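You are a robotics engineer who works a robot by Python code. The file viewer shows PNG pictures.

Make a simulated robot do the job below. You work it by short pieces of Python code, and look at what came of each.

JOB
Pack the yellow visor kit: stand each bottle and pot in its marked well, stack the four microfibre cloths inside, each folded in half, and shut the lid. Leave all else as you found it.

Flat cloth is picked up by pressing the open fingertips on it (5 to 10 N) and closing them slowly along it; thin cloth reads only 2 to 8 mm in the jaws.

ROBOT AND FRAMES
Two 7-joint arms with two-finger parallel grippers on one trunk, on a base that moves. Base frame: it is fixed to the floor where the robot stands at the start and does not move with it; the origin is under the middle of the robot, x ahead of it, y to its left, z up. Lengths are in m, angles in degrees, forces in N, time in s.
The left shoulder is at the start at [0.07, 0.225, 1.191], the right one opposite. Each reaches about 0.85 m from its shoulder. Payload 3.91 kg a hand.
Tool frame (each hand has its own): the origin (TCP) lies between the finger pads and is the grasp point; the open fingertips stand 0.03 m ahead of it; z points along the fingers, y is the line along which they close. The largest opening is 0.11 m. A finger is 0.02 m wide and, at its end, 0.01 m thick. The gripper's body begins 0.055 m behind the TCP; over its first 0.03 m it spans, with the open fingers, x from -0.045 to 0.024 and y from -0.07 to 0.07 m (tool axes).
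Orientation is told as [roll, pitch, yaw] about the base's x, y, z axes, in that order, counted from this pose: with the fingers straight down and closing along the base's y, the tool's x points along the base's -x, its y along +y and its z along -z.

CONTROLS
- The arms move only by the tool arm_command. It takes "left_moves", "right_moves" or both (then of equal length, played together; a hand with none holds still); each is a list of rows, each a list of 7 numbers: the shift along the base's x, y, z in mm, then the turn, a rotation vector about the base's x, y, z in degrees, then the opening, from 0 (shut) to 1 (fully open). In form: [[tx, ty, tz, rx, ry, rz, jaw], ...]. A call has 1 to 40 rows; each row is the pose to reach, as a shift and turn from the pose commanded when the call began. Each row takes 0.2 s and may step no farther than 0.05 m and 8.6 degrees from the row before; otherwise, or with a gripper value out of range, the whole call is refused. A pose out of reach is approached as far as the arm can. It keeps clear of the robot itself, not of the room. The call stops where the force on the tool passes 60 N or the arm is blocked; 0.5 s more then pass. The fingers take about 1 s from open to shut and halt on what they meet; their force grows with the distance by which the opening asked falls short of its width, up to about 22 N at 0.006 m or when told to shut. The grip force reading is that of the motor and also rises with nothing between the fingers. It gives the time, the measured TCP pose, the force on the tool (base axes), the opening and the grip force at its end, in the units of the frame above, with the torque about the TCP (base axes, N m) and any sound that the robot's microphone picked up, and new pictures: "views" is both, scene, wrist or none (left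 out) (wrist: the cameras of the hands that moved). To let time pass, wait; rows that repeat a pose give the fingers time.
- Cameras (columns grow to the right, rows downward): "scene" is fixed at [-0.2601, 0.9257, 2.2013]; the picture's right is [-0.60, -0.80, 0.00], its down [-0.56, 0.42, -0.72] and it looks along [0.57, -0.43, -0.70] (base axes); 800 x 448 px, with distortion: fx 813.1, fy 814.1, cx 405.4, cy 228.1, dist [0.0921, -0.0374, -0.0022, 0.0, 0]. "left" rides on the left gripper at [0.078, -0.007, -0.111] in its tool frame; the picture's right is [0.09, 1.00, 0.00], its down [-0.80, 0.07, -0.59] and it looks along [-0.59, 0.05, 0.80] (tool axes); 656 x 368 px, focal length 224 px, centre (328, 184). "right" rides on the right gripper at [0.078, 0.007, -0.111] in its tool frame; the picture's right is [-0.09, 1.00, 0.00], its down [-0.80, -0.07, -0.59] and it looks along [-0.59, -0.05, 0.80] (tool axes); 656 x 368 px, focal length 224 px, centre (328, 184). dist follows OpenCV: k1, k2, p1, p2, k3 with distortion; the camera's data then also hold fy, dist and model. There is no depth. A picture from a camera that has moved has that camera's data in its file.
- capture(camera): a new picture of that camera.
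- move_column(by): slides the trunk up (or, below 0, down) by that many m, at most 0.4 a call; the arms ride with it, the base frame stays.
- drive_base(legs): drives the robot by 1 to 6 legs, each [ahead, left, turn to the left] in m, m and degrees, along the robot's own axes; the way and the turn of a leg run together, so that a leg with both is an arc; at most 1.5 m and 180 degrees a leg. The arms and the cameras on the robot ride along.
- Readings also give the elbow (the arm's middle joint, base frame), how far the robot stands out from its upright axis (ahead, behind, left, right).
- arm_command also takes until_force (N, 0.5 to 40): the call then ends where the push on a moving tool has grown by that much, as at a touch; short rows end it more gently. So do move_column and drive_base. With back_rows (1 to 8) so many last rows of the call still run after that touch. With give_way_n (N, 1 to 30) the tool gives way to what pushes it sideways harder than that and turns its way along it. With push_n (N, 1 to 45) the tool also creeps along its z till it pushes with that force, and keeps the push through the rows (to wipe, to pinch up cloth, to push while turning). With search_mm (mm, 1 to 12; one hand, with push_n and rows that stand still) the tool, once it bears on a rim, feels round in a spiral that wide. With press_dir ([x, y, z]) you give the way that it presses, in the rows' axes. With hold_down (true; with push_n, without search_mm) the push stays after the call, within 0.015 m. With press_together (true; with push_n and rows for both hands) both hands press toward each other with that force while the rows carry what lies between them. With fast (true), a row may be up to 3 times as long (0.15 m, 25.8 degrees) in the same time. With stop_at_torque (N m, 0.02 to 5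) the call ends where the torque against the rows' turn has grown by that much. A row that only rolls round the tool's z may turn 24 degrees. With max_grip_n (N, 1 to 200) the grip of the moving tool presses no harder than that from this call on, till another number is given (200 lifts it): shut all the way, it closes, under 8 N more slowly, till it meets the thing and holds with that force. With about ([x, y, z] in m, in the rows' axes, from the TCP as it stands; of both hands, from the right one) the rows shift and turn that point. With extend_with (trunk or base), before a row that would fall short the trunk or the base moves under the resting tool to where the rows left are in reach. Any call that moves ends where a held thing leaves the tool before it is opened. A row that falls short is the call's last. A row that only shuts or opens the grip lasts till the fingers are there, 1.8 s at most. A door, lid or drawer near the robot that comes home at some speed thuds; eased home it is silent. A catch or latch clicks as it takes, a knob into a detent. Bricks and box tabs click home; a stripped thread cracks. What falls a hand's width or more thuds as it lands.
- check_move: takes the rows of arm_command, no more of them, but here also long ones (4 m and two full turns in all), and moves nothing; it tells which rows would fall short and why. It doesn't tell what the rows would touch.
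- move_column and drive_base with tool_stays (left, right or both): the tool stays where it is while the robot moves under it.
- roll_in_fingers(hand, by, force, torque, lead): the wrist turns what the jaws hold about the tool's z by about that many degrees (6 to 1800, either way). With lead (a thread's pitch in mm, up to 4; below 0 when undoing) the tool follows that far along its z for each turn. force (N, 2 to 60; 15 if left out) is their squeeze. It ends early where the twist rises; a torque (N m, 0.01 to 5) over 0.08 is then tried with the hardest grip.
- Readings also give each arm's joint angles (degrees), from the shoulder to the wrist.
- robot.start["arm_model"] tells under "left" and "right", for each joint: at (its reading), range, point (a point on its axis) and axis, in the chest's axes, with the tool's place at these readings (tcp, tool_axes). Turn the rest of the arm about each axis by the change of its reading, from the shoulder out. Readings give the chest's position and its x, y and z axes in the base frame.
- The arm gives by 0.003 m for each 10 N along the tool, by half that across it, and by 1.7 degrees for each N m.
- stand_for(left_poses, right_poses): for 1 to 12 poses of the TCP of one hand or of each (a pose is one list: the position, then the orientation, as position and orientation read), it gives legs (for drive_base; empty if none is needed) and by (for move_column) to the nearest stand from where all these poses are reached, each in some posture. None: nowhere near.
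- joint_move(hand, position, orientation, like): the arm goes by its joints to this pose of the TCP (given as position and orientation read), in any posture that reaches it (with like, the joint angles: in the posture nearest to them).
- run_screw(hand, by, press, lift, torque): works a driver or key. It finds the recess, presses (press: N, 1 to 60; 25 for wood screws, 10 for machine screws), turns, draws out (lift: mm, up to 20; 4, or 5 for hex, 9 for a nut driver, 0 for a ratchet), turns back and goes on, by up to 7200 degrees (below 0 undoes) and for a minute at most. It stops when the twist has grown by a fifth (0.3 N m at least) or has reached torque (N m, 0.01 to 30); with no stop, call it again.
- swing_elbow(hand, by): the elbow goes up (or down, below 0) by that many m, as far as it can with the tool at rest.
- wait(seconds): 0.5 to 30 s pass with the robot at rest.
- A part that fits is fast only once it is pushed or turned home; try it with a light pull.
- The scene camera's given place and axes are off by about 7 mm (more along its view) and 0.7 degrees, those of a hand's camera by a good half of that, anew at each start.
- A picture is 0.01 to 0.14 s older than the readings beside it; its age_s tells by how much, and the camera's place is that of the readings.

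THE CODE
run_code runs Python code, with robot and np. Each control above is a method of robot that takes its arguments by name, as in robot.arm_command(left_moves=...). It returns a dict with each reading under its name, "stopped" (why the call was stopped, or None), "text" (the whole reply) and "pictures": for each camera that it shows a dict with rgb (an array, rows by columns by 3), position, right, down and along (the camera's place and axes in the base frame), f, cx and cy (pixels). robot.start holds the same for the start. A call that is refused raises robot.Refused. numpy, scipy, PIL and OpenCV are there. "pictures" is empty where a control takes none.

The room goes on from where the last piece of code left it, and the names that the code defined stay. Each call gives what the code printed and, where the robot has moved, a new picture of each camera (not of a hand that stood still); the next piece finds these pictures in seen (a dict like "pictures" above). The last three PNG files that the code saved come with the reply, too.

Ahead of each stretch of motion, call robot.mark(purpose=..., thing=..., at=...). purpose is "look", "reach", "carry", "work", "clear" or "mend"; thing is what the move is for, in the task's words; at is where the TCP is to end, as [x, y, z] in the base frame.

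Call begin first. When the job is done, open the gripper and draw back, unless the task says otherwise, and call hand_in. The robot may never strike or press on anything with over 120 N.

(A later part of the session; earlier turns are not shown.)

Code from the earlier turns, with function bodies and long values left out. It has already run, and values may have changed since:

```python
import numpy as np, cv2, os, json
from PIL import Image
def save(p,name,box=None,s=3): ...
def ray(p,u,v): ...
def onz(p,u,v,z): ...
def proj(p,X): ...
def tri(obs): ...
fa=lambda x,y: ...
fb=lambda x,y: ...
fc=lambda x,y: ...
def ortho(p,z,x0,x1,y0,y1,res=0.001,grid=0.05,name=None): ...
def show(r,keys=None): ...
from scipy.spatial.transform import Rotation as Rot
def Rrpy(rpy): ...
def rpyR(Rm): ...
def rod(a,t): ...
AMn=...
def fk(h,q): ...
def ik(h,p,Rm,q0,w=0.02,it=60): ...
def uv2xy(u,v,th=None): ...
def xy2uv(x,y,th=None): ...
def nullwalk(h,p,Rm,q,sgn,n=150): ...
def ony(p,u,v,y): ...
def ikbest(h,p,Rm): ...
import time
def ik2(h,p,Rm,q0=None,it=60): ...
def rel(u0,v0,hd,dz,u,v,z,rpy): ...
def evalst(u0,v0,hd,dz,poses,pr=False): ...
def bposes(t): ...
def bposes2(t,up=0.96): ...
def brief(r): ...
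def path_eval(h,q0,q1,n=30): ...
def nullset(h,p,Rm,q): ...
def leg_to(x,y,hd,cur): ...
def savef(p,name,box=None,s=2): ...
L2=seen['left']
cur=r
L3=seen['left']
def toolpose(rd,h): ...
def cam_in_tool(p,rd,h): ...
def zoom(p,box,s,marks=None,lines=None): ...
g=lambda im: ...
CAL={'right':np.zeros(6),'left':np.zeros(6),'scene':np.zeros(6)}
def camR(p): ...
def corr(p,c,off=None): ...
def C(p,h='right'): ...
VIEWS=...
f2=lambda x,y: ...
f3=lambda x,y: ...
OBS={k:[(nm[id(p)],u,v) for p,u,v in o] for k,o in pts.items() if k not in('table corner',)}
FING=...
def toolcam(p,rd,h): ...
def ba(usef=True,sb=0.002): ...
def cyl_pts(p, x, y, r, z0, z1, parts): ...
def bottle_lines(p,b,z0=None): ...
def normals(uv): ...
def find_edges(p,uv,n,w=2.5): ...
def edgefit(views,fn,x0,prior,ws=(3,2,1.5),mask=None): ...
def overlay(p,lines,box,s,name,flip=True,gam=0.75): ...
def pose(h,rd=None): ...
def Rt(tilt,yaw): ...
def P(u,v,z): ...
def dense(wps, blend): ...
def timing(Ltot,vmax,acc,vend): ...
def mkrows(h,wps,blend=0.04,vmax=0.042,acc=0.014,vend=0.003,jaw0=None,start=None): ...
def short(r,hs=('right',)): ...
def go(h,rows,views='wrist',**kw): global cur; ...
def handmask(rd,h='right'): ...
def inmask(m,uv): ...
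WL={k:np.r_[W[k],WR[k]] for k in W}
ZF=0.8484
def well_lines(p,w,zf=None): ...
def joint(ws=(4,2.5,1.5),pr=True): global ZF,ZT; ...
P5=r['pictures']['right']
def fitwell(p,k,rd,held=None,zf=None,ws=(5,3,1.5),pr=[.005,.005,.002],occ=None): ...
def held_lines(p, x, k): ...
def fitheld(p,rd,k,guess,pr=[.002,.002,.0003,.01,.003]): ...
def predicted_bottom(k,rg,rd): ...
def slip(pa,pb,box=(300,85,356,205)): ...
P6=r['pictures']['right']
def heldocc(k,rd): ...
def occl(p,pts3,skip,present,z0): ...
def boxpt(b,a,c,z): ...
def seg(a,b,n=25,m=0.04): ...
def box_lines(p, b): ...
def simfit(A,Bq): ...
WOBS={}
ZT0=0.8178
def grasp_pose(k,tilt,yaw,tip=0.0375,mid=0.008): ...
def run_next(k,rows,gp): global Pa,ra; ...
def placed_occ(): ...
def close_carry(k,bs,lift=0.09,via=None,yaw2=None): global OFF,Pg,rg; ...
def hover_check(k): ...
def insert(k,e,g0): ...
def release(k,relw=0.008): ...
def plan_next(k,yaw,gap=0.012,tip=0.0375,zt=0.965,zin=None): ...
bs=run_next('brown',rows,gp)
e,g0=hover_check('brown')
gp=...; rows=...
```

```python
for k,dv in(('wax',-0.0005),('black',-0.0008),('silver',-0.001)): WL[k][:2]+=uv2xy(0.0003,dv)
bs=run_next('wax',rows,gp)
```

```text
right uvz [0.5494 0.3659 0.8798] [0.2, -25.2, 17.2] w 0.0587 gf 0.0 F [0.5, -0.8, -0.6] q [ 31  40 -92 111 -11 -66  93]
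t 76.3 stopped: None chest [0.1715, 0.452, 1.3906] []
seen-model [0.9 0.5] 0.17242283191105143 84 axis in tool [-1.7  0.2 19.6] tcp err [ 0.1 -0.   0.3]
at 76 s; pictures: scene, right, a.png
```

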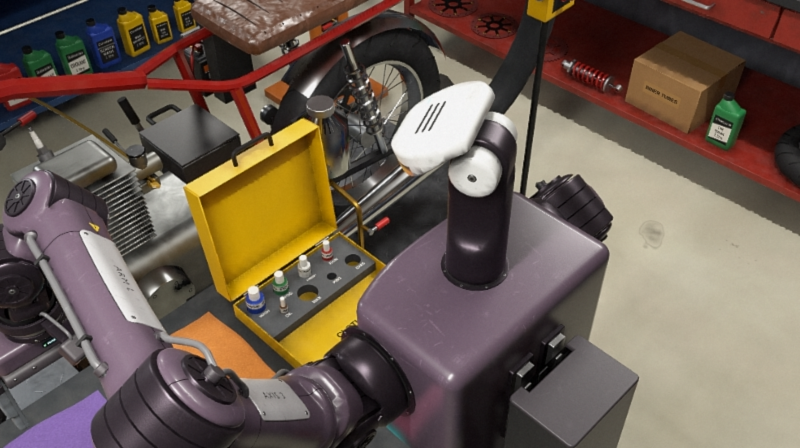

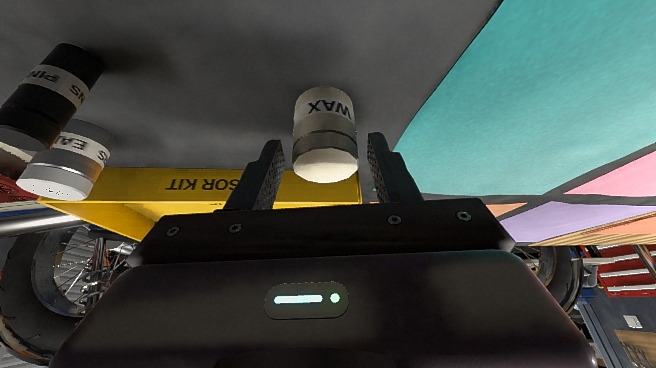

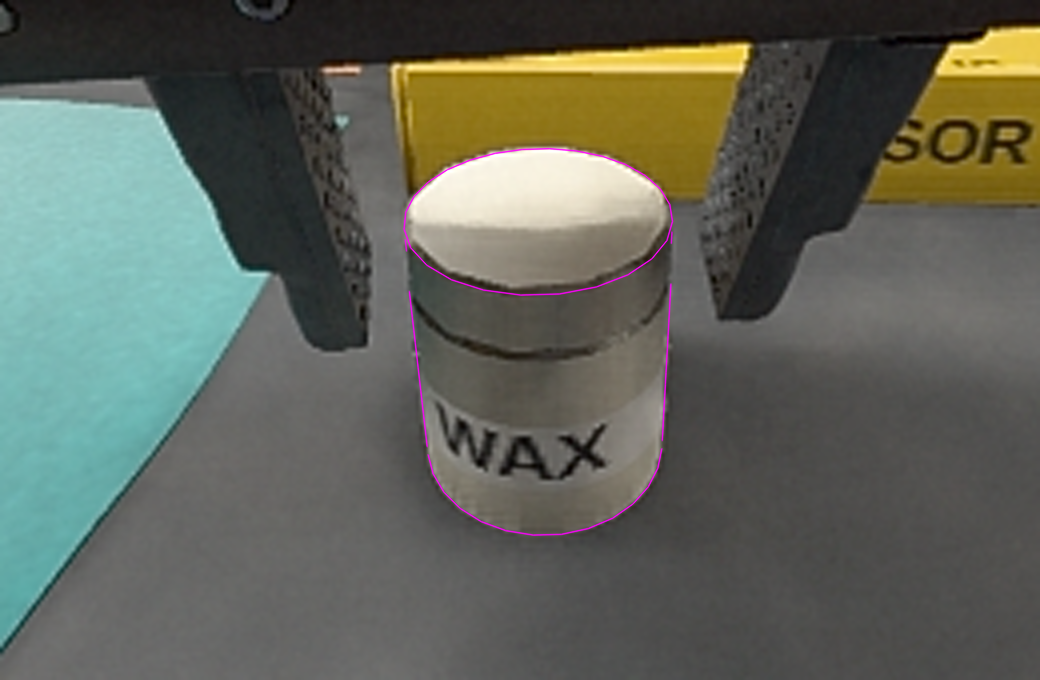

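```python
close_carry('wax',bs,lift=0.08,yaw2=-5);e,g0=hover_check('wax')
if np.linalg.norm(e)<0.0025:
    ok=insert('wax',e*0.7,g0)
    if ok:
        release('wax')
        rows,gp,ok=plan_next('black',5,gap=0.012,tip=0.0365,zt=0.955)
```

```text
right uvz [0.5484 0.3654 0.8798] [0.1, -24.9, 17.3] w 0.0422 gf 17.5 F [-0.1, -0.7, -1.0] q [ 30  40 -92 111 -12 -66  93]
t 77.7 stopped: None chest [0.1714, 0.452, 1.3905] []
13 every row is in reach
right uvz [0.8383 0.2787 0.9272] [-0.1, -24.8, 12.5] w 0.0422 gf 17.2 F [1.6, 0.8, -1.7] q [ 34  23 -42  71 -44 -52  75]
t 80.7 stopped: None chest [0.1727, 0.4522, 1.3916] []
held-pred [ 0.2 -0.2] lean [0. 0.] 0.23 36 | well-model [ 0.1 -0.2] 0.16 17 | corr uv [-0.8 -0.4] bottom z 0.8661
right uvz [0.8373 0.2782 0.8829] [0.1, -25.1, 12.4] w 0.0422 gf 17.1 F [-0.1, 0.1, 0.8] q [ 34  22 -47  64 -35 -47  70]
t 83.0 stopped: None chest [0.1726, 0.4522, 1.3917] []
bottom [0.804  0.389  0.8219] vs well uv [0. 0.]
right uvz [0.8378 0.2785 0.882 ] [0.1, -25.0, 12.5] w 0.0502 gf 0.0 F [-0.4, -0.4, 0.0] q [ 34  22 -47  64 -34 -47  70]
t 83.8 stopped: None chest [0.1729, 0.4522, 1.3916] []
14 every row is in reach
at 84 s; pictures: scene, right, a.png, b.png
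```

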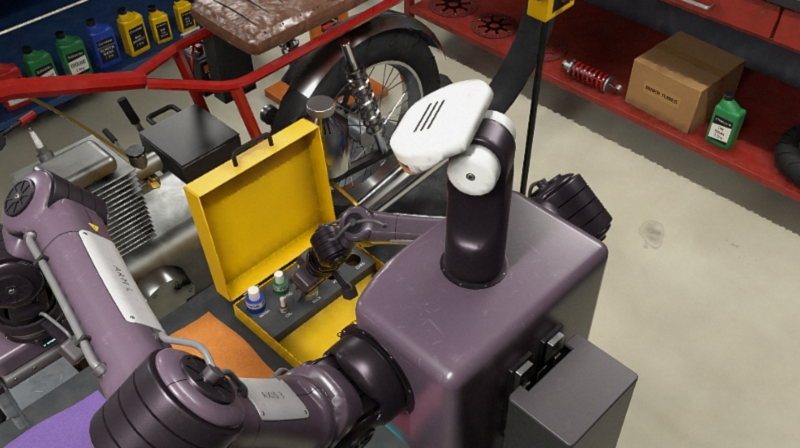

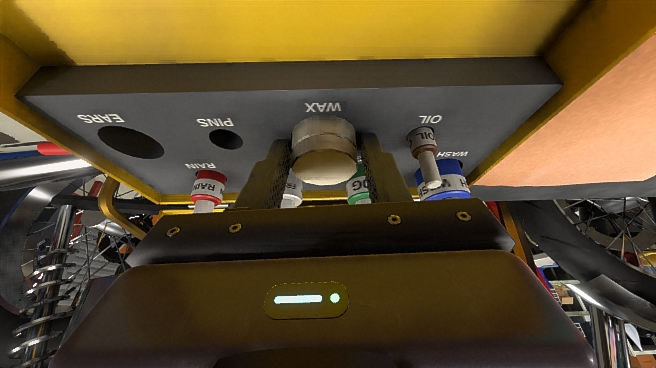

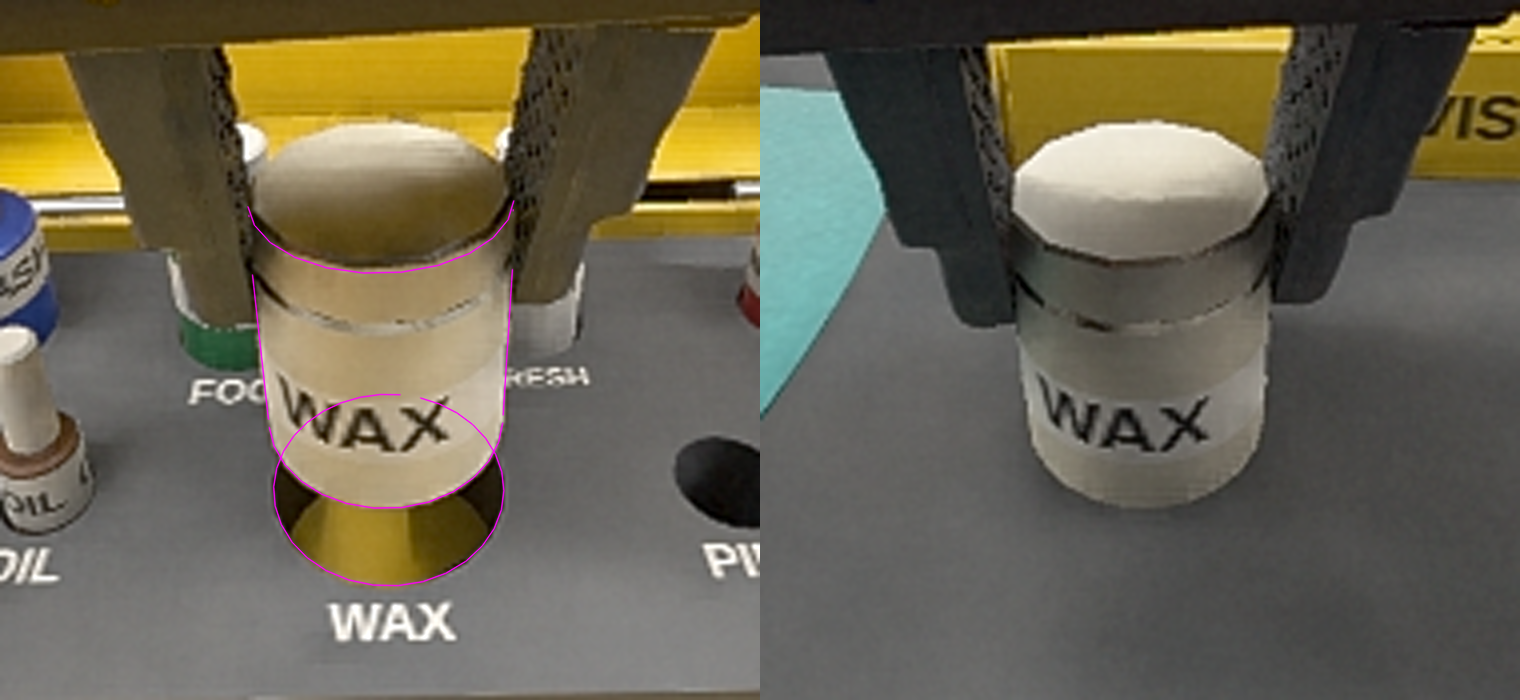

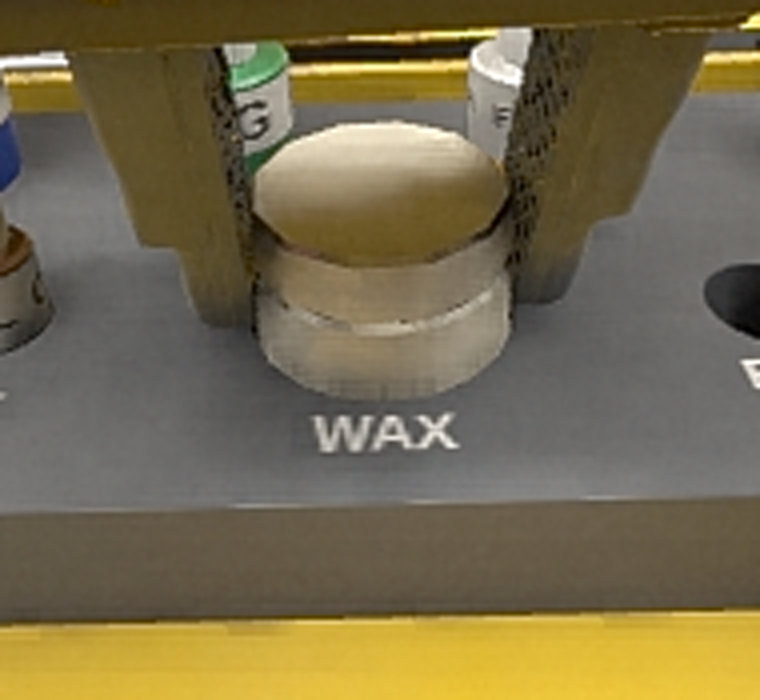

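```python
bs=run_next('black',rows,gp)
t,Rm=pose('right');o=Rm.T@(np.r_[bs[:2],ZT0+0.045]-t);assert abs(o[1])<0.002 and abs(o[0])<0.005
close_carry('black',bs,lift=0.082);e,g0=hover_check('black')
if np.linalg.norm(e)<0.0025:
    ok=insert('black',e*0.7,g0)
    if ok:
        release('black')
        rows,gp,ok=plan_next('silver',0,gap=0.013,tip=0.0385,zt=0.955)
```

```text
right uvz [0.5181 0.222  0.8823] [-0.1, -25.2, 12.4] w 0.0312 gf 0.0 F [1.3, -0.4, 0.7] q [ -9  62 -58 121   6 -52  66]
t 86.9 stopped: None chest [0.1706, 0.4511, 1.391] []
seen-model [ 1.9 -0.2] 0.13730365368262076 86 axis in tool [-2.3 -0.1 22.6] tcp err [-0.8 -0.7  0.8]
right uvz [0.5183 0.2217 0.882 ] [-0.1, -25.1, 12.4] w 0.0188 gf 16.4 F [1.9, -0.1, 1.5] q [ -9  62 -58 121   6 -52  66]
t 88.1 stopped: None chest [0.1708, 0.4511, 1.391] []
13 every row is in reach
right uvz [0.8361 0.2108 0.9292] [-0.1, -25.0, 12.4] w 0.0188 gf 17.0 F [0.9, -0.7, -0.7] q [ 34  31 -40  72 -47 -46  75]
t 91.2 stopped: None chest [0.1725, 0.4517, 1.391] []
held-pred [-0.5  0.2] lean [ 0. -0.] 0.14 28 | well-model [ 0.2 -0.2] 0.06 23 | corr uv [ 0.2 -0.7] bottom z 0.8659
right uvz [0.8362 0.2106 0.8858] [-0.1, -25.1, 12.4] w 0.0188 gf 16.0 F [-0.4, -0.1, 1.2] q [ 33  29 -44  66 -38 -42  70]
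t 93.3 stopped: None chest [0.1725, 0.4518, 1.391] []
bottom [0.8123 0.3217 0.8226] vs well uv [0.5 0.2]
right uvz [0.8358 0.2098 0.8849] [-0.1, -25.0, 12.4] w 0.0268 gf 0.1 F [-0.4, -0.4, 1.1] q [ 33  29 -44  66 -38 -42  70]
t 94.0 stopped: None chest [0.1727, 0.4518, 1.391] []
13 every row is in reach
at 94 s; pictures: scene, right, a.png, b.png
```

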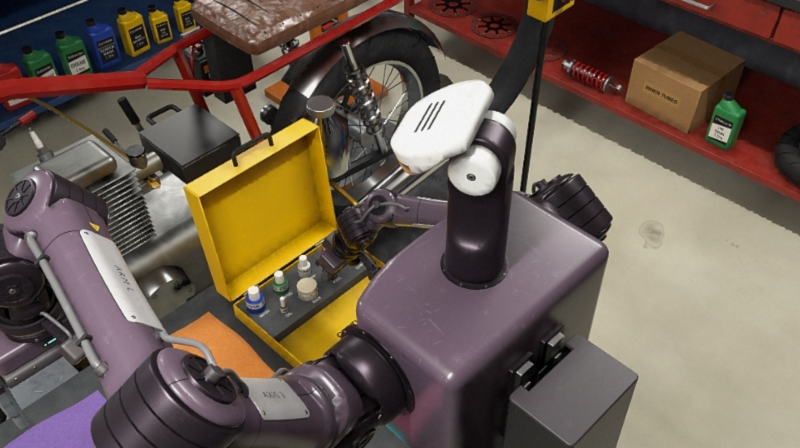

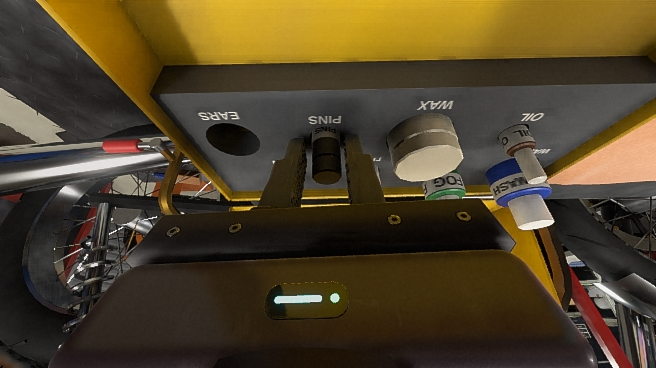

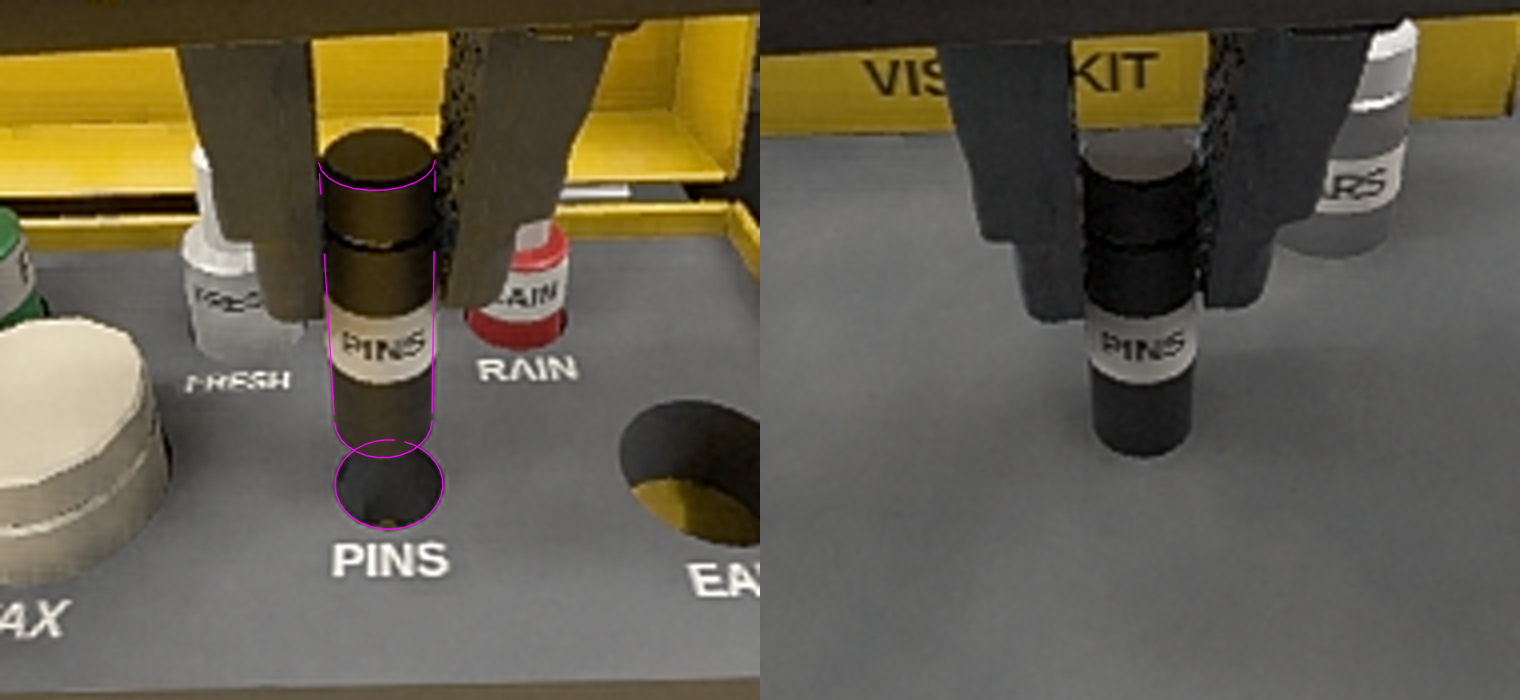

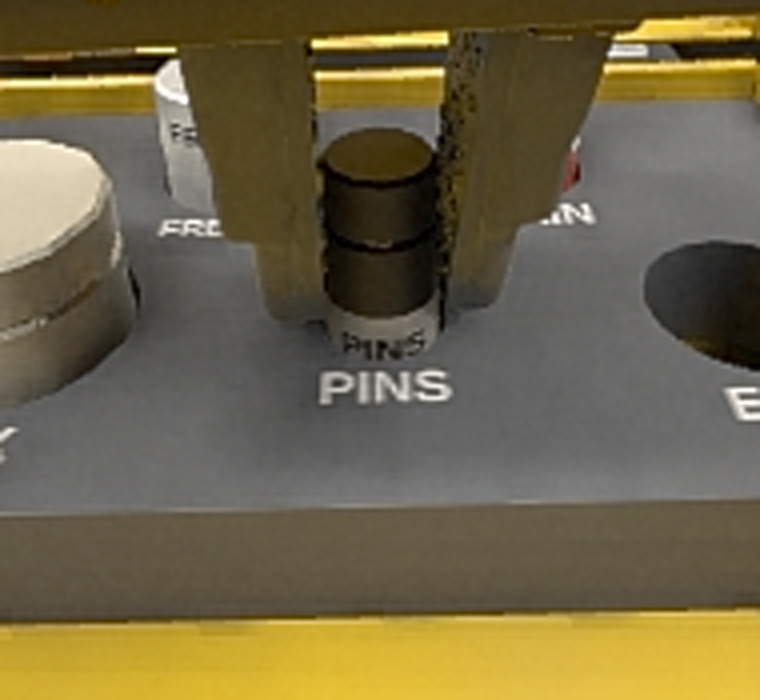

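```python
vv=C(seen['right']) 
for px in[(151,95),(163,66),(232,199),(655,84)]:
    X=onz(vv,*px,ZF);Y=onz(vv,*px,0.8215);print(px,xy2uv(*X[:2]),xy2uv(*Y[:2]))
bs=run_next('silver',rows,gp)
t,Rm=pose('right');o=Rm.T@(np.r_[bs[:2],ZT0+0.045]-t);assert abs(o[1])<0.002 and abs(o[0])<0.005
close_carry('silver',bs,lift=0.08);e,g0=hover_check('silver')
if np.linalg.norm(e)<0.0025:
    ok=insert('silver',e*0.7,g0)
    if ok: release('silver',0.006)
```

```text
(151, 95) [0.8095 0.1138] [0.8311 0.0902]
(163, 66) [0.7923 0.1313] [0.8097 0.112 ]
(232, 199) [0.9497 0.1074] [1.0058 0.0822]
(655, 84) [0.8063 0.4003] [0.8271 0.4472]
right uvz [0.5862 0.176  0.8834] [0.1, -25.0, 8.1] w 0.0479 gf 0.0 F [1.1, -0.2, 0.2] q [ -7  60 -42 114 -16 -48  79]
t 97.2 stopped: None chest [0.1712, 0.451, 1.3915] []
seen-model [1.7 0.1] 0.16204585685535813 87 axis in tool [-0.9 -0.5 23.2] tcp err [ 0.   0.2 -0.1]
right uvz [0.5865 0.176  0.8839] [0.0, -25.0, 7.6] w 0.0331 gf 16.6 F [1.7, -1.2, 1.6] q [ -7  60 -42 114 -16 -48  80]
t 98.3 stopped: None chest [0.1711, 0.4511, 1.3915] []
12 every row is in reach
right uvz [0.84   0.1459 0.9311] [0.0, -24.9, 7.5] w 0.0331 gf 16.1 F [0.8, -0.6, -1.4] q [ 33  35 -36  71 -48 -43  76]
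t 101.1 stopped: None chest [0.1727, 0.4514, 1.3913] []
held-pred [-1.1 -0.1] lean [0. 0.] 0.2 32 | well-model [ 0.3 -0.6] 0.13 18 | corr uv [ 0.8 -1. ] bottom z 0.8659
right uvz [0.8403 0.1449 0.8877] [0.0, -25.0, 7.6] w 0.0331 gf 16.5 F [0.9, 0.5, 1.2] q [ 32  33 -40  64 -40 -40  70]
t 103.3 stopped: None chest [0.1723, 0.4515, 1.3913] []
bottom [0.8239 0.2562 0.8226] vs well uv [ 0.5 -0.5]
right uvz [0.8404 0.1449 0.8866] [-0.1, -24.9, 8.1] w 0.0391 gf 0.1 F [0.3, 0.8, 0.1] q [ 32  33 -40  64 -40 -39  70]
t 104.2 stopped: None chest [0.1726, 0.4515, 1.3913] []
at 104 s; pictures: scene, right, a.png, b.png
```

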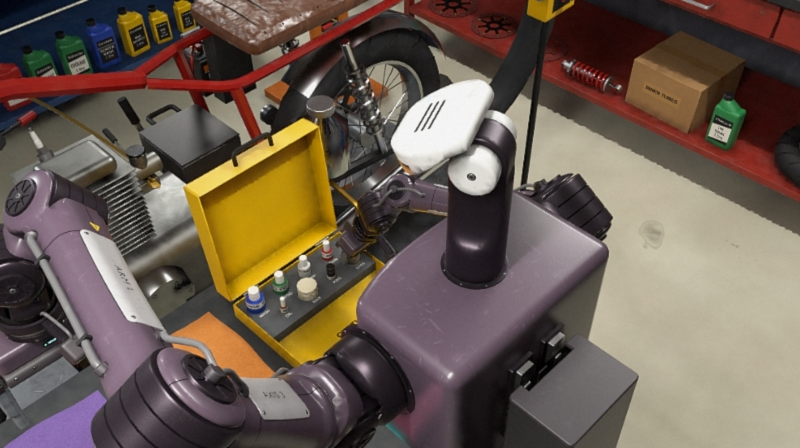

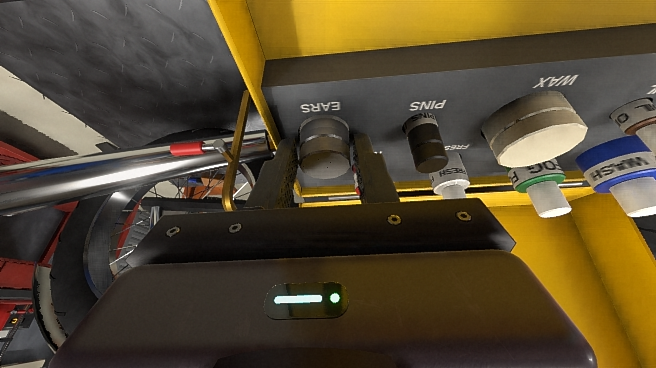

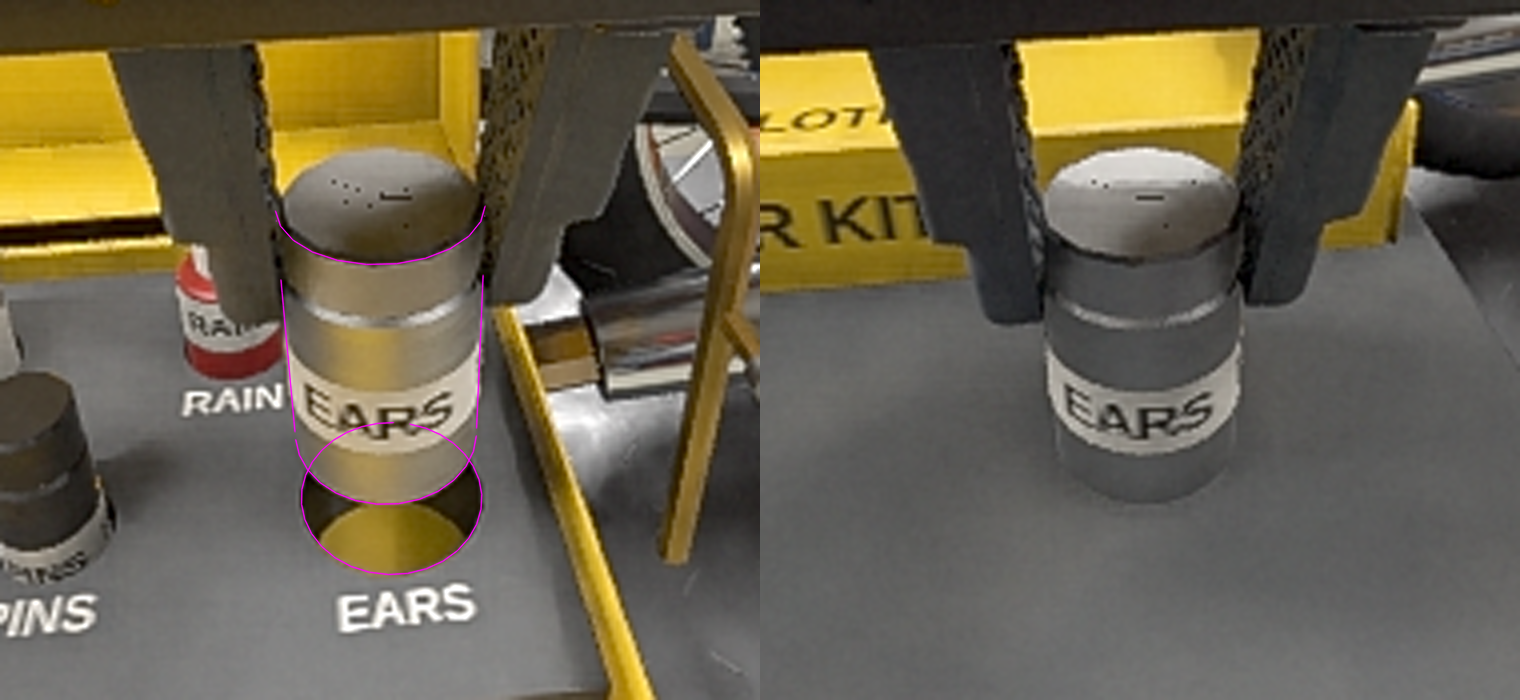

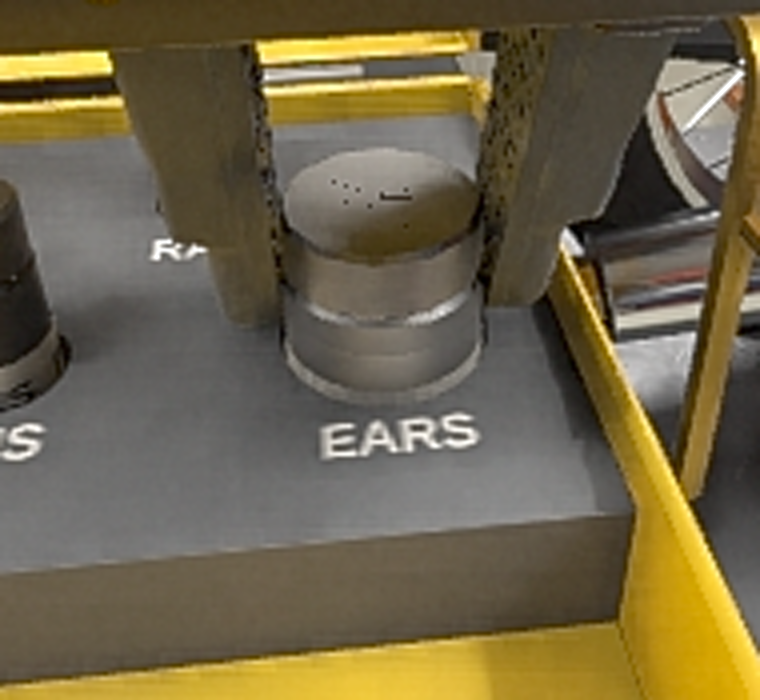

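```python
def orthouv(p,z,u0,u1,v0,v1,res=0.001,grid=0.05,name=None,gam=1):
    us=np.arange(u1,u0,-res);vs_=np.arange(v1,v0,-res);UU,VV=np.meshgrid(us,vs_,indexing='ij')
    xy=uv2xy(UU.ravel(),VV.ravel());X=np.stack([xy[0],xy[1],np.full(UU.size,z)],-1)
    uv=proj(p,X).astype(np.float32);uv[((X-p['position'])@p['along'])<0.01]=-10
    im=np.ascontiguousarray(cv2.remap(p['rgb'],uv[:,0].reshape(UU.shape),uv[:,1].reshape(UU.shape),cv2.INTER_CUBIC))
    if gam!=1: im=(255*(im/255.)**gam).astype(np.uint8)
    if grid:
        ov=im.copy()
        for x in np.arange(np.ceil(u0/grid)*grid,u1,grid):
            r_=int(round((u1-x)/res));cv2.line(ov,(0,r_),(im.shape[1],r_),(255,255,255),1)
        for y in np.arange(np.ceil(v0/grid)*grid,v1,grid):
            c=int(round((v1-y)/res));cv2.line(ov,(c,0),(c,im.shape[0]),(255,255,255),1)
        im=cv2.addWeighted(im,0.75,ov,0.25,0)
        for x in np.arange(np.ceil(u0/grid)*grid,u1,grid): cv2.putText(im,'%.2f'%x,(2,int(round((u1-x)/res))-2),0,0.4,(0,255,255),1)
        for y in np.arange(np.ceil(v0/grid)*grid,v1,grid): cv2.putText(im,'%.2f'%y,(int(round((v1-y)/res))+2,12),0,0.4,(0,255,255),1)
    if name: Image.fromarray(im).save(name)
    return im
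# re-fit the left and scene cameras with the right camera held at its edge-fitted values
CALR=CAL['right'].copy()
for k in WL:
    OBS['w'+k]=[(vn if vn in VIEWS else {'P5':'R5','P6':'R6'}[vn],*WOBS[(vn,k)]) for vn in('S','L1','L3','P5','P6') if (vn,k) in WOBS]
VIEWS['R5']=('right',P5,0);VIEWS['R6']=('right',P6,0)
im=np.hstack([zoom(L3,(205,125,265,185),12),zoom(L3,(385,140,445,200),12)]);Image.fromarray(g(im)).save('c.png')
orthouv(C(L3,'left'),0.819,0.40,1.05,0.38,1.05,0.0007,name='a.png');orthouv(C(L2,'left'),0.819,0.40,1.05,0.38,1.05,0.0007,name='b.png');
```

```text
at 104 s; pictures: c.png, a.png, b.png
```

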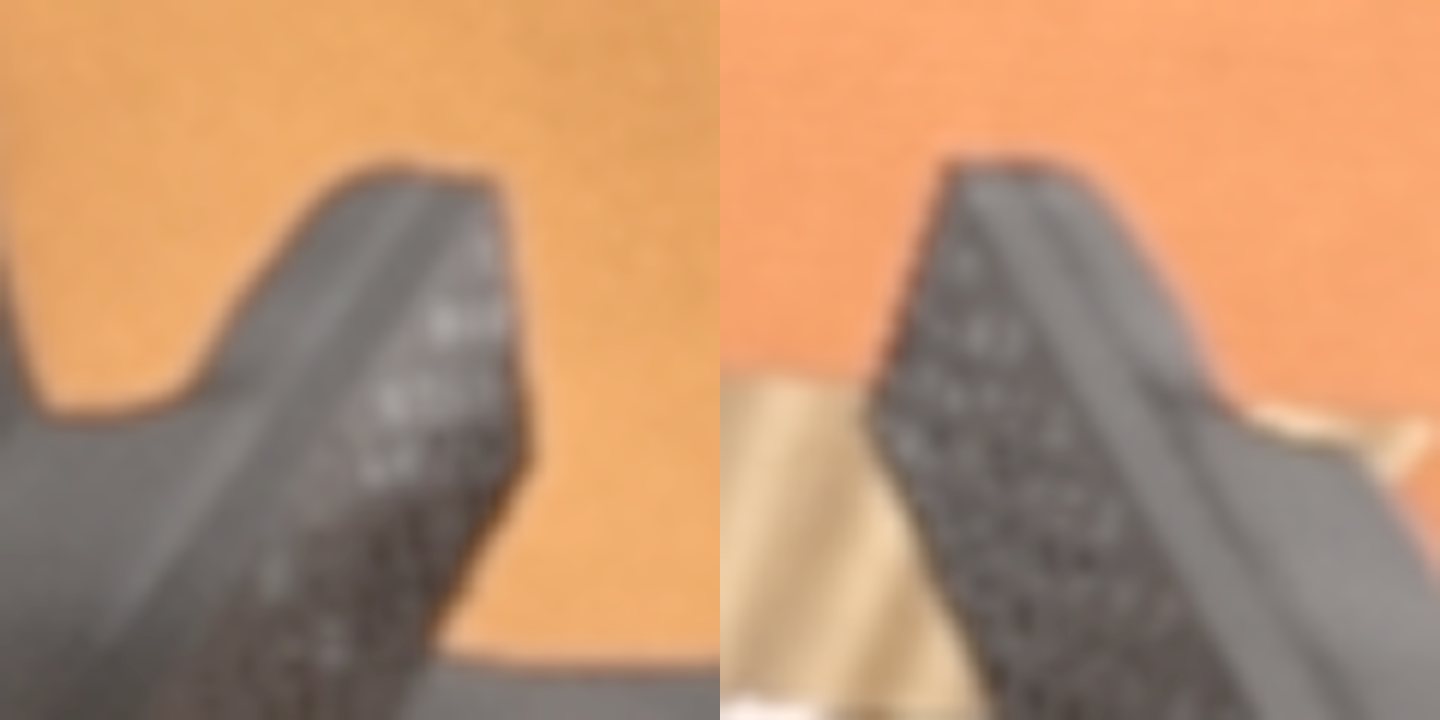

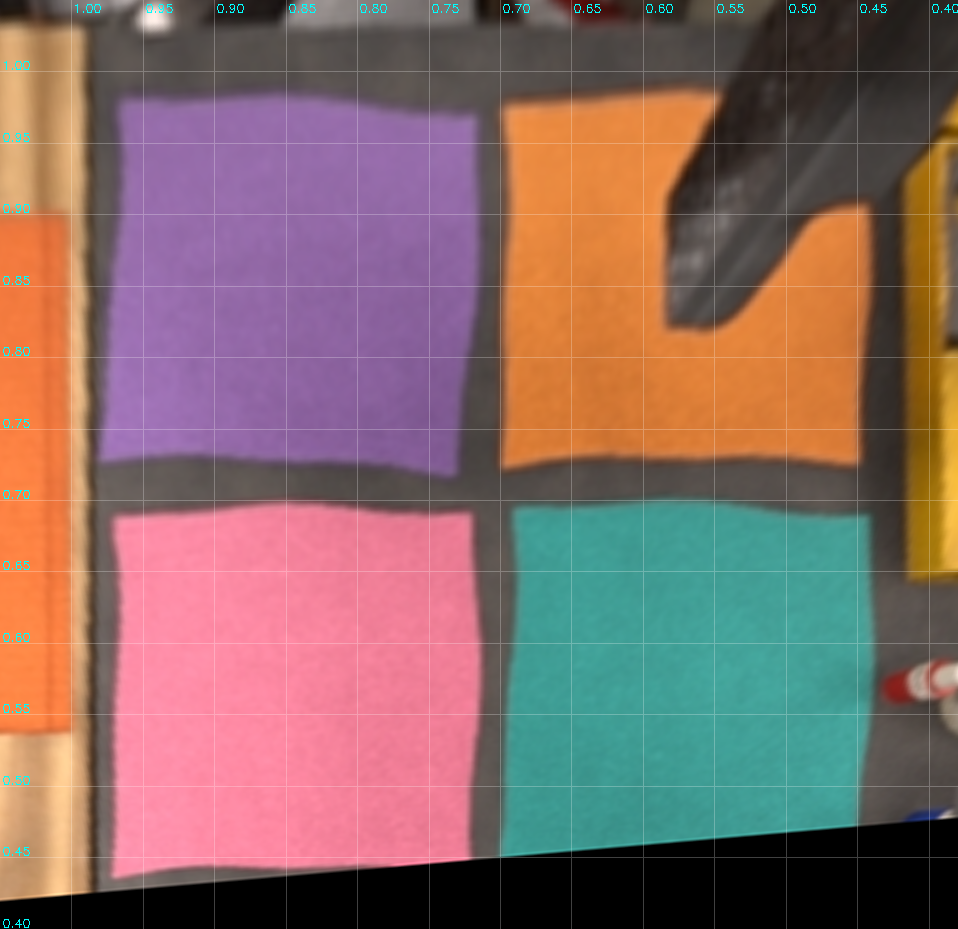

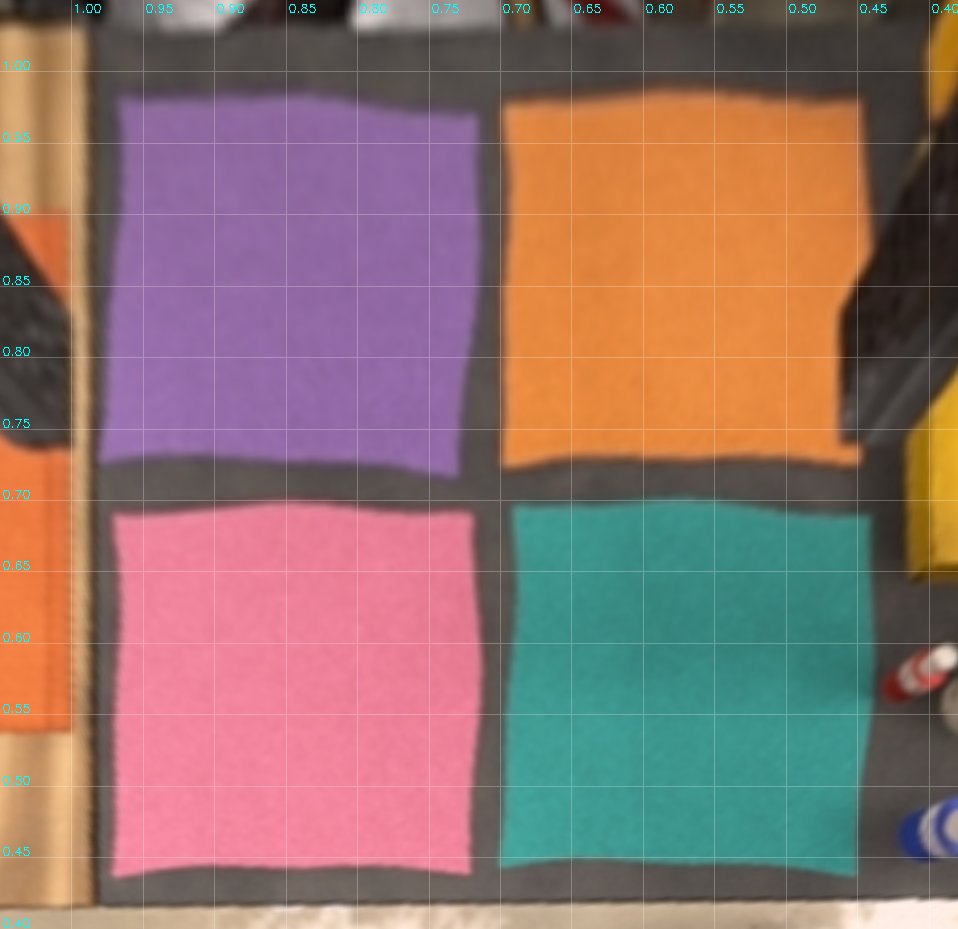

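```python
FING['left']=[((0.01,-0.055,0.03),(246.0,139.4)),((-0.01,-0.055,0.03),(249.0,162.9)),((0.01,0.055,0.03),(403.2,152.9)),((-0.01,0.055,0.03),(396.9,173.9))]
corn={'teal':[(513,506),(870,516),(856,875),(500,866)],'orange':[(502,102),(862,100),(861,464),(502,467)],'pink':[(113,514),(473,513),(471,874),(112,877)],'purple':[(118,96),(477,114),(458,476),(100,462)]}
pL2=C(L2,'left');pL3=C(L3,'left')
CPX={k:[proj(pL2,P(1.05-r_*0.0007,1.05-c*0.0007,0.819))[0] for c,r_ in v] for k,v in corn.items()}
OBS['teal far R'].append(('L2',*CPX['teal'][1]));OBS['teal near R'].append(('L2',*CPX['teal'][2]));OBS['orange near R'].append(('L2',*CPX['orange'][2]))
OBS['teal far R'].append(('L3',*proj(pL3,P(1.05-516*.0007,1.05-869*.0007,.819))[0]));OBS['orange near R'].append(('L3',*proj(pL3,P(1.05-464*.0007,1.05-860*.0007,.819))[0]))
import io,contextlib
with contextlib.redirect_stdout(io.StringIO()) as f: c_,X_=ba(True,0.001)
print('\n'.join(f.getvalue().split('\n')[-5:]))
CAL['left']=c_['left'];CAL['scene']=c_['scene']
print('right cal now',c_['right'],CALR)
CL={k:np.array([xy2uv(*onz(C(L2,'left'),*q,0.8185)[:2]) for q in v]) for k,v in CPX.items()}
for k,c in CL.items():
    mL=(c[0]+c[3])/2;mR=(c[1]+c[2])/2;d=mL-mR
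    print(k,np.round(c,4).tolist(),'mid L',mL,'mid R',mR,'ang',np.degrees(np.arctan2(-d[0],d[1])).round(1))
for k in('teal far R','teal near R','orange near R'):print(k,xy2uv(*X_[k][:2]),X_[k][2])
```

```text
fing [[-0.25, -0.61], [0.39, 0.81], [0.06, -0.75], [-0.34, 0.44]]
fing [[0.01, -0.5], [0.43, 0.92], [0.26, -0.82], [-1.12, 1.29]]
{'right': (array([2.3, 2.6, 2.1]), array([-0.43,  0.02, -0.51])), 'left': (array([ 1.6, -2. , -2.6]), array([-0.33,  0.16, -0.2 ])), 'scene': (array([ 3.9, -0.1, 11. ]), array([-0.37, -0.05,  0.66]))} [[-0.0003 -0.0002  0.0002]
 [ 0.0003 -0.0008 -0.0006]] 43.5106635369486

right cal now [ 0.0023  0.0026  0.0021 -0.0074  0.0003 -0.0089] [ 0.0025  0.0032  0.0021 -0.0038 -0.0013 -0.0088]
teal [[0.6969, 0.6915], [0.6913, 0.4415], [0.4398, 0.4502], [0.4448, 0.6992]] mid L [0.5709 0.6953] mid R [0.5656 0.4458] ang -1.2
orange [[0.9803, 0.7007], [0.9831, 0.4484], [0.7277, 0.448], [0.7242, 0.6993]] mid L [0.8523 0.7   ] mid R [0.8554 0.4482] ang 0.7
pink [[0.6898, 0.9715], [0.6919, 0.7195], [0.4391, 0.7195], [0.4356, 0.9706]] mid L [0.5627 0.971 ] mid R [0.5655 0.7195] ang 0.6
purple [[0.9831, 0.9699], [0.9718, 0.7182], [0.7177, 0.7301], [0.7262, 0.9808]] mid L [0.8546 0.9753] mid R [0.8448 0.7241] ang -2.3
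teal far R [0.6919 0.4409] 0.8181229467219266
teal near R [0.4393 0.4497] 0.81737593837722
orange near R [0.7287 0.4477] 0.8170394318684718
at 104 s; pictures: none, as the robot has not moved
```

```python
def Rc_t(h,tilt,yaw=0): # table frame
    return Rot.from_euler('z',yaw,degrees=True).as_matrix()@Rot.from_euler('y',-tilt,degrees=True).as_matrix()@Rrpy([0,0,-90 if h=='left' else 90])
def margin(h,stand,tip,tilt):
    u0,v0,hd,dz=stand;Rm=Rc_t(h,tilt);p=np.array(tip)-0.03*Rm[:,2]
    Rz=Rot.from_euler('z',-hd,degrees=True).as_matrix();p=Rz@(p-[u0,v0,1.191+dz]);Rm=Rz@Rm
    best=(-999,None)
    for q0 in([10,20,-20,90,-20,-75,-40],[20,50,-70,100,-20,-60,0]):
        q,e,mg=ik2(h,p,Rm,q0,it=30);s=mg if e<1e-3 else -e*1000
        if s>best[0]:best=(s,q)
    return best
def boxposes(): return [(h,(u,0.263+s*0.103,z),25) for h,s in(('left',1),('right',-1)) for u,z in((0.78,0.975),(0.69,0.835))]
def clothposes(k):
    u,v=CL[k].mean(0);return [(h,(u,v+s*0.103,z),t) for h,s in(('left',1),('right',-1)) for z,t in((0.818,0),(0.93,10))]
def score(stand,ps,pr=False):
    m=[]
    for h,tip,t in ps:
        s,q=margin(h,stand,tip,t);m.append(s)
        if pr:print(h,np.round(tip,3),t,round(s),np.round(q).astype(int))
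    return round(float(min(m)))
def legclear(u0,v0): return min(np.hypot(u0-0.4635,v0-0.139),np.hypot(u0-0.461,v0-0.947))-0.272-0.02
t0=time.time()
for stand in [(0.23,0.423,0,0.2),(0.26,0.42,0,0.2),(0.30,0.45,0,0.2),(0.30,0.45,10,0.2),(0.30,0.48,0,0.2),(0.32,0.48,0,0.2),(0.32,0.48,-10,0.2),(0.32,0.52,-10,0.2),(0.33,0.47,0,0.24),(0.28,0.45,0,0.15),(0.3,0.48,0,0.15),(0.3,0.62,0,0.2),(0.3,0.64,15,0.2),(0.3,0.64,25,0.2),(0.25,0.68,15,0.2),(0.25,0.68,15,0.12)]:
    print(stand,'leg %.3f'%legclear(*stand[:2]),'box',score(stand,boxposes()),{k:score(stand,clothposes(k)) for k in CL})
print(time.time()-t0)
```

```text
(0.23, 0.423, 0, 0.2) leg 0.076 box 23 {'teal': 15, 'orange': -55, 'pink': -229, 'purple': -320}
(0.26, 0.42, 0, 0.2) leg 0.055 box 23 {'teal': 17, 'orange': -33, 'pink': -226, 'purple': -335}
(0.3, 0.45, 0, 0.2) leg 0.059 box 25 {'teal': 12, 'orange': 8, 'pink': -179, 'purple': -298}
(0.3, 0.45, 10, 0.2) leg 0.059 box 16 {'teal': 14, 'orange': 21, 'pink': -80, 'purple': -180}
(0.3, 0.48, 0, 0.2) leg 0.086 box 21 {'teal': 11, 'orange': 13, 'pink': -95, 'purple': -271}
(0.32, 0.48, 0, 0.2) leg 0.078 box 22 {'teal': 10, 'orange': 16, 'pink': -80, 'purple': -257}
(0.32, 0.48, -10, 0.2) leg 0.078 box 22 {'teal': 5, 'orange': -9, 'pink': -157, 'purple': -355}
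(0.32, 0.52, -10, 0.2) leg 0.115 box 23 {'teal': 8, 'orange': 7, 'pink': -49, 'purple': -303}
(0.33, 0.47, 0, 0.24) leg 0.065 box 26 {'teal': 15, 'orange': 12, 'pink': -152, 'purple': -320}
(0.28, 0.45, 0, 0.15) leg 0.069 box 15 {'teal': 6, 'orange': 9, 'pink': -152, 'purple': -323}
(0.3, 0.48, 0, 0.15) leg 0.086 box 19 {'teal': 4, 'orange': 15, 'pink': -63, 'purple': -247}
(0.3, 0.62, 0, 0.2) leg 0.072 box -66 {'teal': 11, 'orange': 20, 'pink': 13, 'purple': -82}
(0.3, 0.64, 15, 0.2) leg 0.055 box -265 {'teal': 6, 'orange': -47, 'pink': 16, 'purple': 17}
(0.3, 0.64, 25, 0.2) leg 0.055 box -341 {'teal': 2, 'orange': -156, 'pink': 16, 'purple': -28}
(0.25, 0.68, 15, 0.2) leg 0.048 box -380 {'teal': 10, 'orange': -131, 'pink': 18, 'purple': -32}
(0.25, 0.68, 15, 0.12) leg 0.048 box -376 {'teal': -20, 'orange': -100, 'pink': 4, 'purple': 16}
6.711427450180054
at 104 s; pictures: none, as the robot has not moved
```

```python
SX=(0.31,0.46,6,0.2)
print(score(SX,boxposes(),True));print(score(SX,clothposes('teal'),True));print(score(SX,clothposes('orange'),True))
q0=np.array(cur['left_joint angles']);out=[]
def relpose(stand,p,Rm):
    u0,v0,hd,dz=stand;Rz=Rot.from_euler('z',-hd,degrees=True).as_matrix();return Rz@(np.array(p)-[u0,v0,1.191+dz]),Rz@Rm
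for u,v,z in [(0.57,0.675,0.96),(0.57,0.70,1.0),(0.57,0.78,1.0),(0.62,0.75,1.0),(0.57,0.85,1.02),(0.65,0.85,1.02)]:
    for yw in (0,30,60,90):
        p,Rm=relpose(SX,(u,v,z),Rc_t('left',0,yw));qq,e,mg=ik2('left',p,Rm,[20,50,-70,100,-20,-60,0],it=40)
        if e>1e-3:qq,e,mg=ik2('left',p,Rm,it=40)
        if e>1e-3:continue
        best=None
        for q1 in nullset('left',p,Rm,qq)[::2]:
            dev,sink,T=path_eval('left',q0,q1,16);mg=min((q1-AMn['left']['rg'][:,0]).min(),(AMn['left']['rg'][:,1]-q1).min())
            if sink<0.045 and mg>4 and (best is None or dev<best[0]):best=(round(float(dev),3),round(float(sink),3),u,v,z,yw,round(mg),np.round(q1))
        if best:out.append(best)
out.sort(key=lambda a:a[0])
for o in out:print(o)
```

```text
left [0.78  0.366 0.975] 25 19 [ 26  -4 -61  85  -9 -87 -26]
left [0.69  0.366 0.835] 25 26 [ 26   3 -84  78  -5 -73  -6]
right [0.78  0.16  0.975] 25 26 [ 10  78 -34 118 -49 -34  23]
right [0.69  0.16  0.835] 25 34 [ -4  73 -53 110  -8 -37   0]
19
left [0.568 0.674 0.818] 0 32 [-28   9  -5 109 -31 -79 -56]
left [0.568 0.674 0.93 ] 10 11 [-39   5  -1 133 -28 -83 -64]
right [0.568 0.468 0.818] 0 33 [ -8  14 -42  99 -39 -82  -2]
right [0.568 0.468 0.93 ] 10 19 [ -7  23 -54 122 -15 -96 -12]
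11
left [0.854 0.677 0.818] 0 30 [ 41   8 -29  36 -54 -59 -27]
left [0.854 0.677 0.93 ] 10 22 [ 18  -1  -3  81 -28 -89 -65]
right [0.854 0.471 0.818] 0 20 [ 37  -3 -29  39 -42 -68 -18]
right [0.854 0.471 0.93 ] 10 20 [ 24  -3 -20  74 -50 -88 -15]
20
(0.053, 0.0, 0.57, 0.85, 1.02, 0, 6, array([-21.,  81.,   2., 124., -78., -17.,  24.]))
(0.053, 0.0, 0.57, 0.85, 1.02, 30, 6, array([-21.,  82.,   1., 124., -78., -17.,  54.]))
(0.053, 0.0, 0.57, 0.85, 1.02, 60, 7, array([-21.,  83.,   1., 124., -77., -17.,  85.]))
(0.053, 0.0, 0.57, 0.85, 1.02, 90, 8, array([-21.,  83.,   1., 124., -76., -16., 115.]))
(0.099, 0.0, 0.65, 0.85, 1.02, 0, 5, array([ 114.,   69., -142.,  113.,  -60.,   -3.,   33.]))
(0.099, 0.0, 0.65, 0.85, 1.02, 30, 6, array([ 114.,   70., -141.,  113.,  -61.,   -3.,   63.]))
(0.1, 0.0, 0.57, 0.78, 1.0, 60, 4, array([ 20.,  75., -44., 127., -80., -25.,  97.]))
(0.1, 0.0, 0.62, 0.75, 1.0, 0, 7, array([ 107.,   57., -140.,  123.,  -54.,  -10.,   53.]))
(0.1, 0.0, 0.65, 0.85, 1.02, 60, 7, array([ 113.,   70., -140.,  113.,  -61.,   -3.,   92.]))
(0.101, 0.0, 0.62, 0.75, 1.0, 30, 8, array([ 107.,   57., -139.,  123.,  -55.,  -10.,   83.]))
(0.101, 0.0, 0.65, 0.85, 1.02, 90, 9, array([ 111.,   71., -138.,  112.,  -62.,   -3.,  122.]))
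(0.102, 0.0, 0.57, 0.78, 1.0, 0, 6, array([ 25.,  76., -50., 127., -78., -24.,  38.]))
(0.102, 0.0, 0.57, 0.78, 1.0, 30, 5, array([ 24.,  76., -49., 127., -79., -25.,  68.]))
(0.102, 0.0, 0.62, 0.75, 1.0, 60, 10, array([ 105.,   58., -137.,  123.,  -57.,  -11.,  112.]))
(0.103, 0.0, 0.57, 0.7, 1.0, 0, 7, array([ 105.,   51., -140.,  133.,  -54.,  -17.,   66.]))
(0.104, 0.0, 0.57, 0.7, 1.0, 30, 8, array([ 104.,   51., -139.,  133.,  -55.,  -18.,   96.]))
(0.106, 0.0, 0.57, 0.675, 0.96, 30, 5, array([  98.,   40., -142.,  127.,  -46.,  -20.,  100.]))
(0.109, 0.0, 0.57, 0.675, 0.96, 0, 9, array([  95.,   43., -138.,  127.,  -50.,  -21.,   68.]))
(0.162, 0.0, 0.57, 0.675, 0.96, 90, 5, array([ -27.,  -18.,   13.,  126.,  -60., -101.,   33.]))
(0.163, 0.0, 0.57, 0.675, 0.96, 60, 7, array([ -28.,  -16.,   11.,  126.,  -55., -101.,    1.]))
(0.18, 0.0, 0.57, 0.7, 1.0, 90, 4, array([ -28.,  -19.,   13.,  134.,  -40., -106.,   13.]))
(0.181, 0.0, 0.57, 0.7, 1.0, 60, 6, array([ -28.,  -17.,   11.,  134.,  -37., -106.,  -18.]))
(0.208, 0.0, 0.62, 0.75, 1.0, 90, 6, array([ -14.,  -16.,   19.,  125.,  -32., -109.,    2.]))
(0.228, 0.0, 0.57, 0.78, 1.0, 90, 5, array([ -21.,  -18.,   25.,  131.,  -24., -106.,  -13.]))
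at 104 s; pictures: none, as the robot has not moved
```

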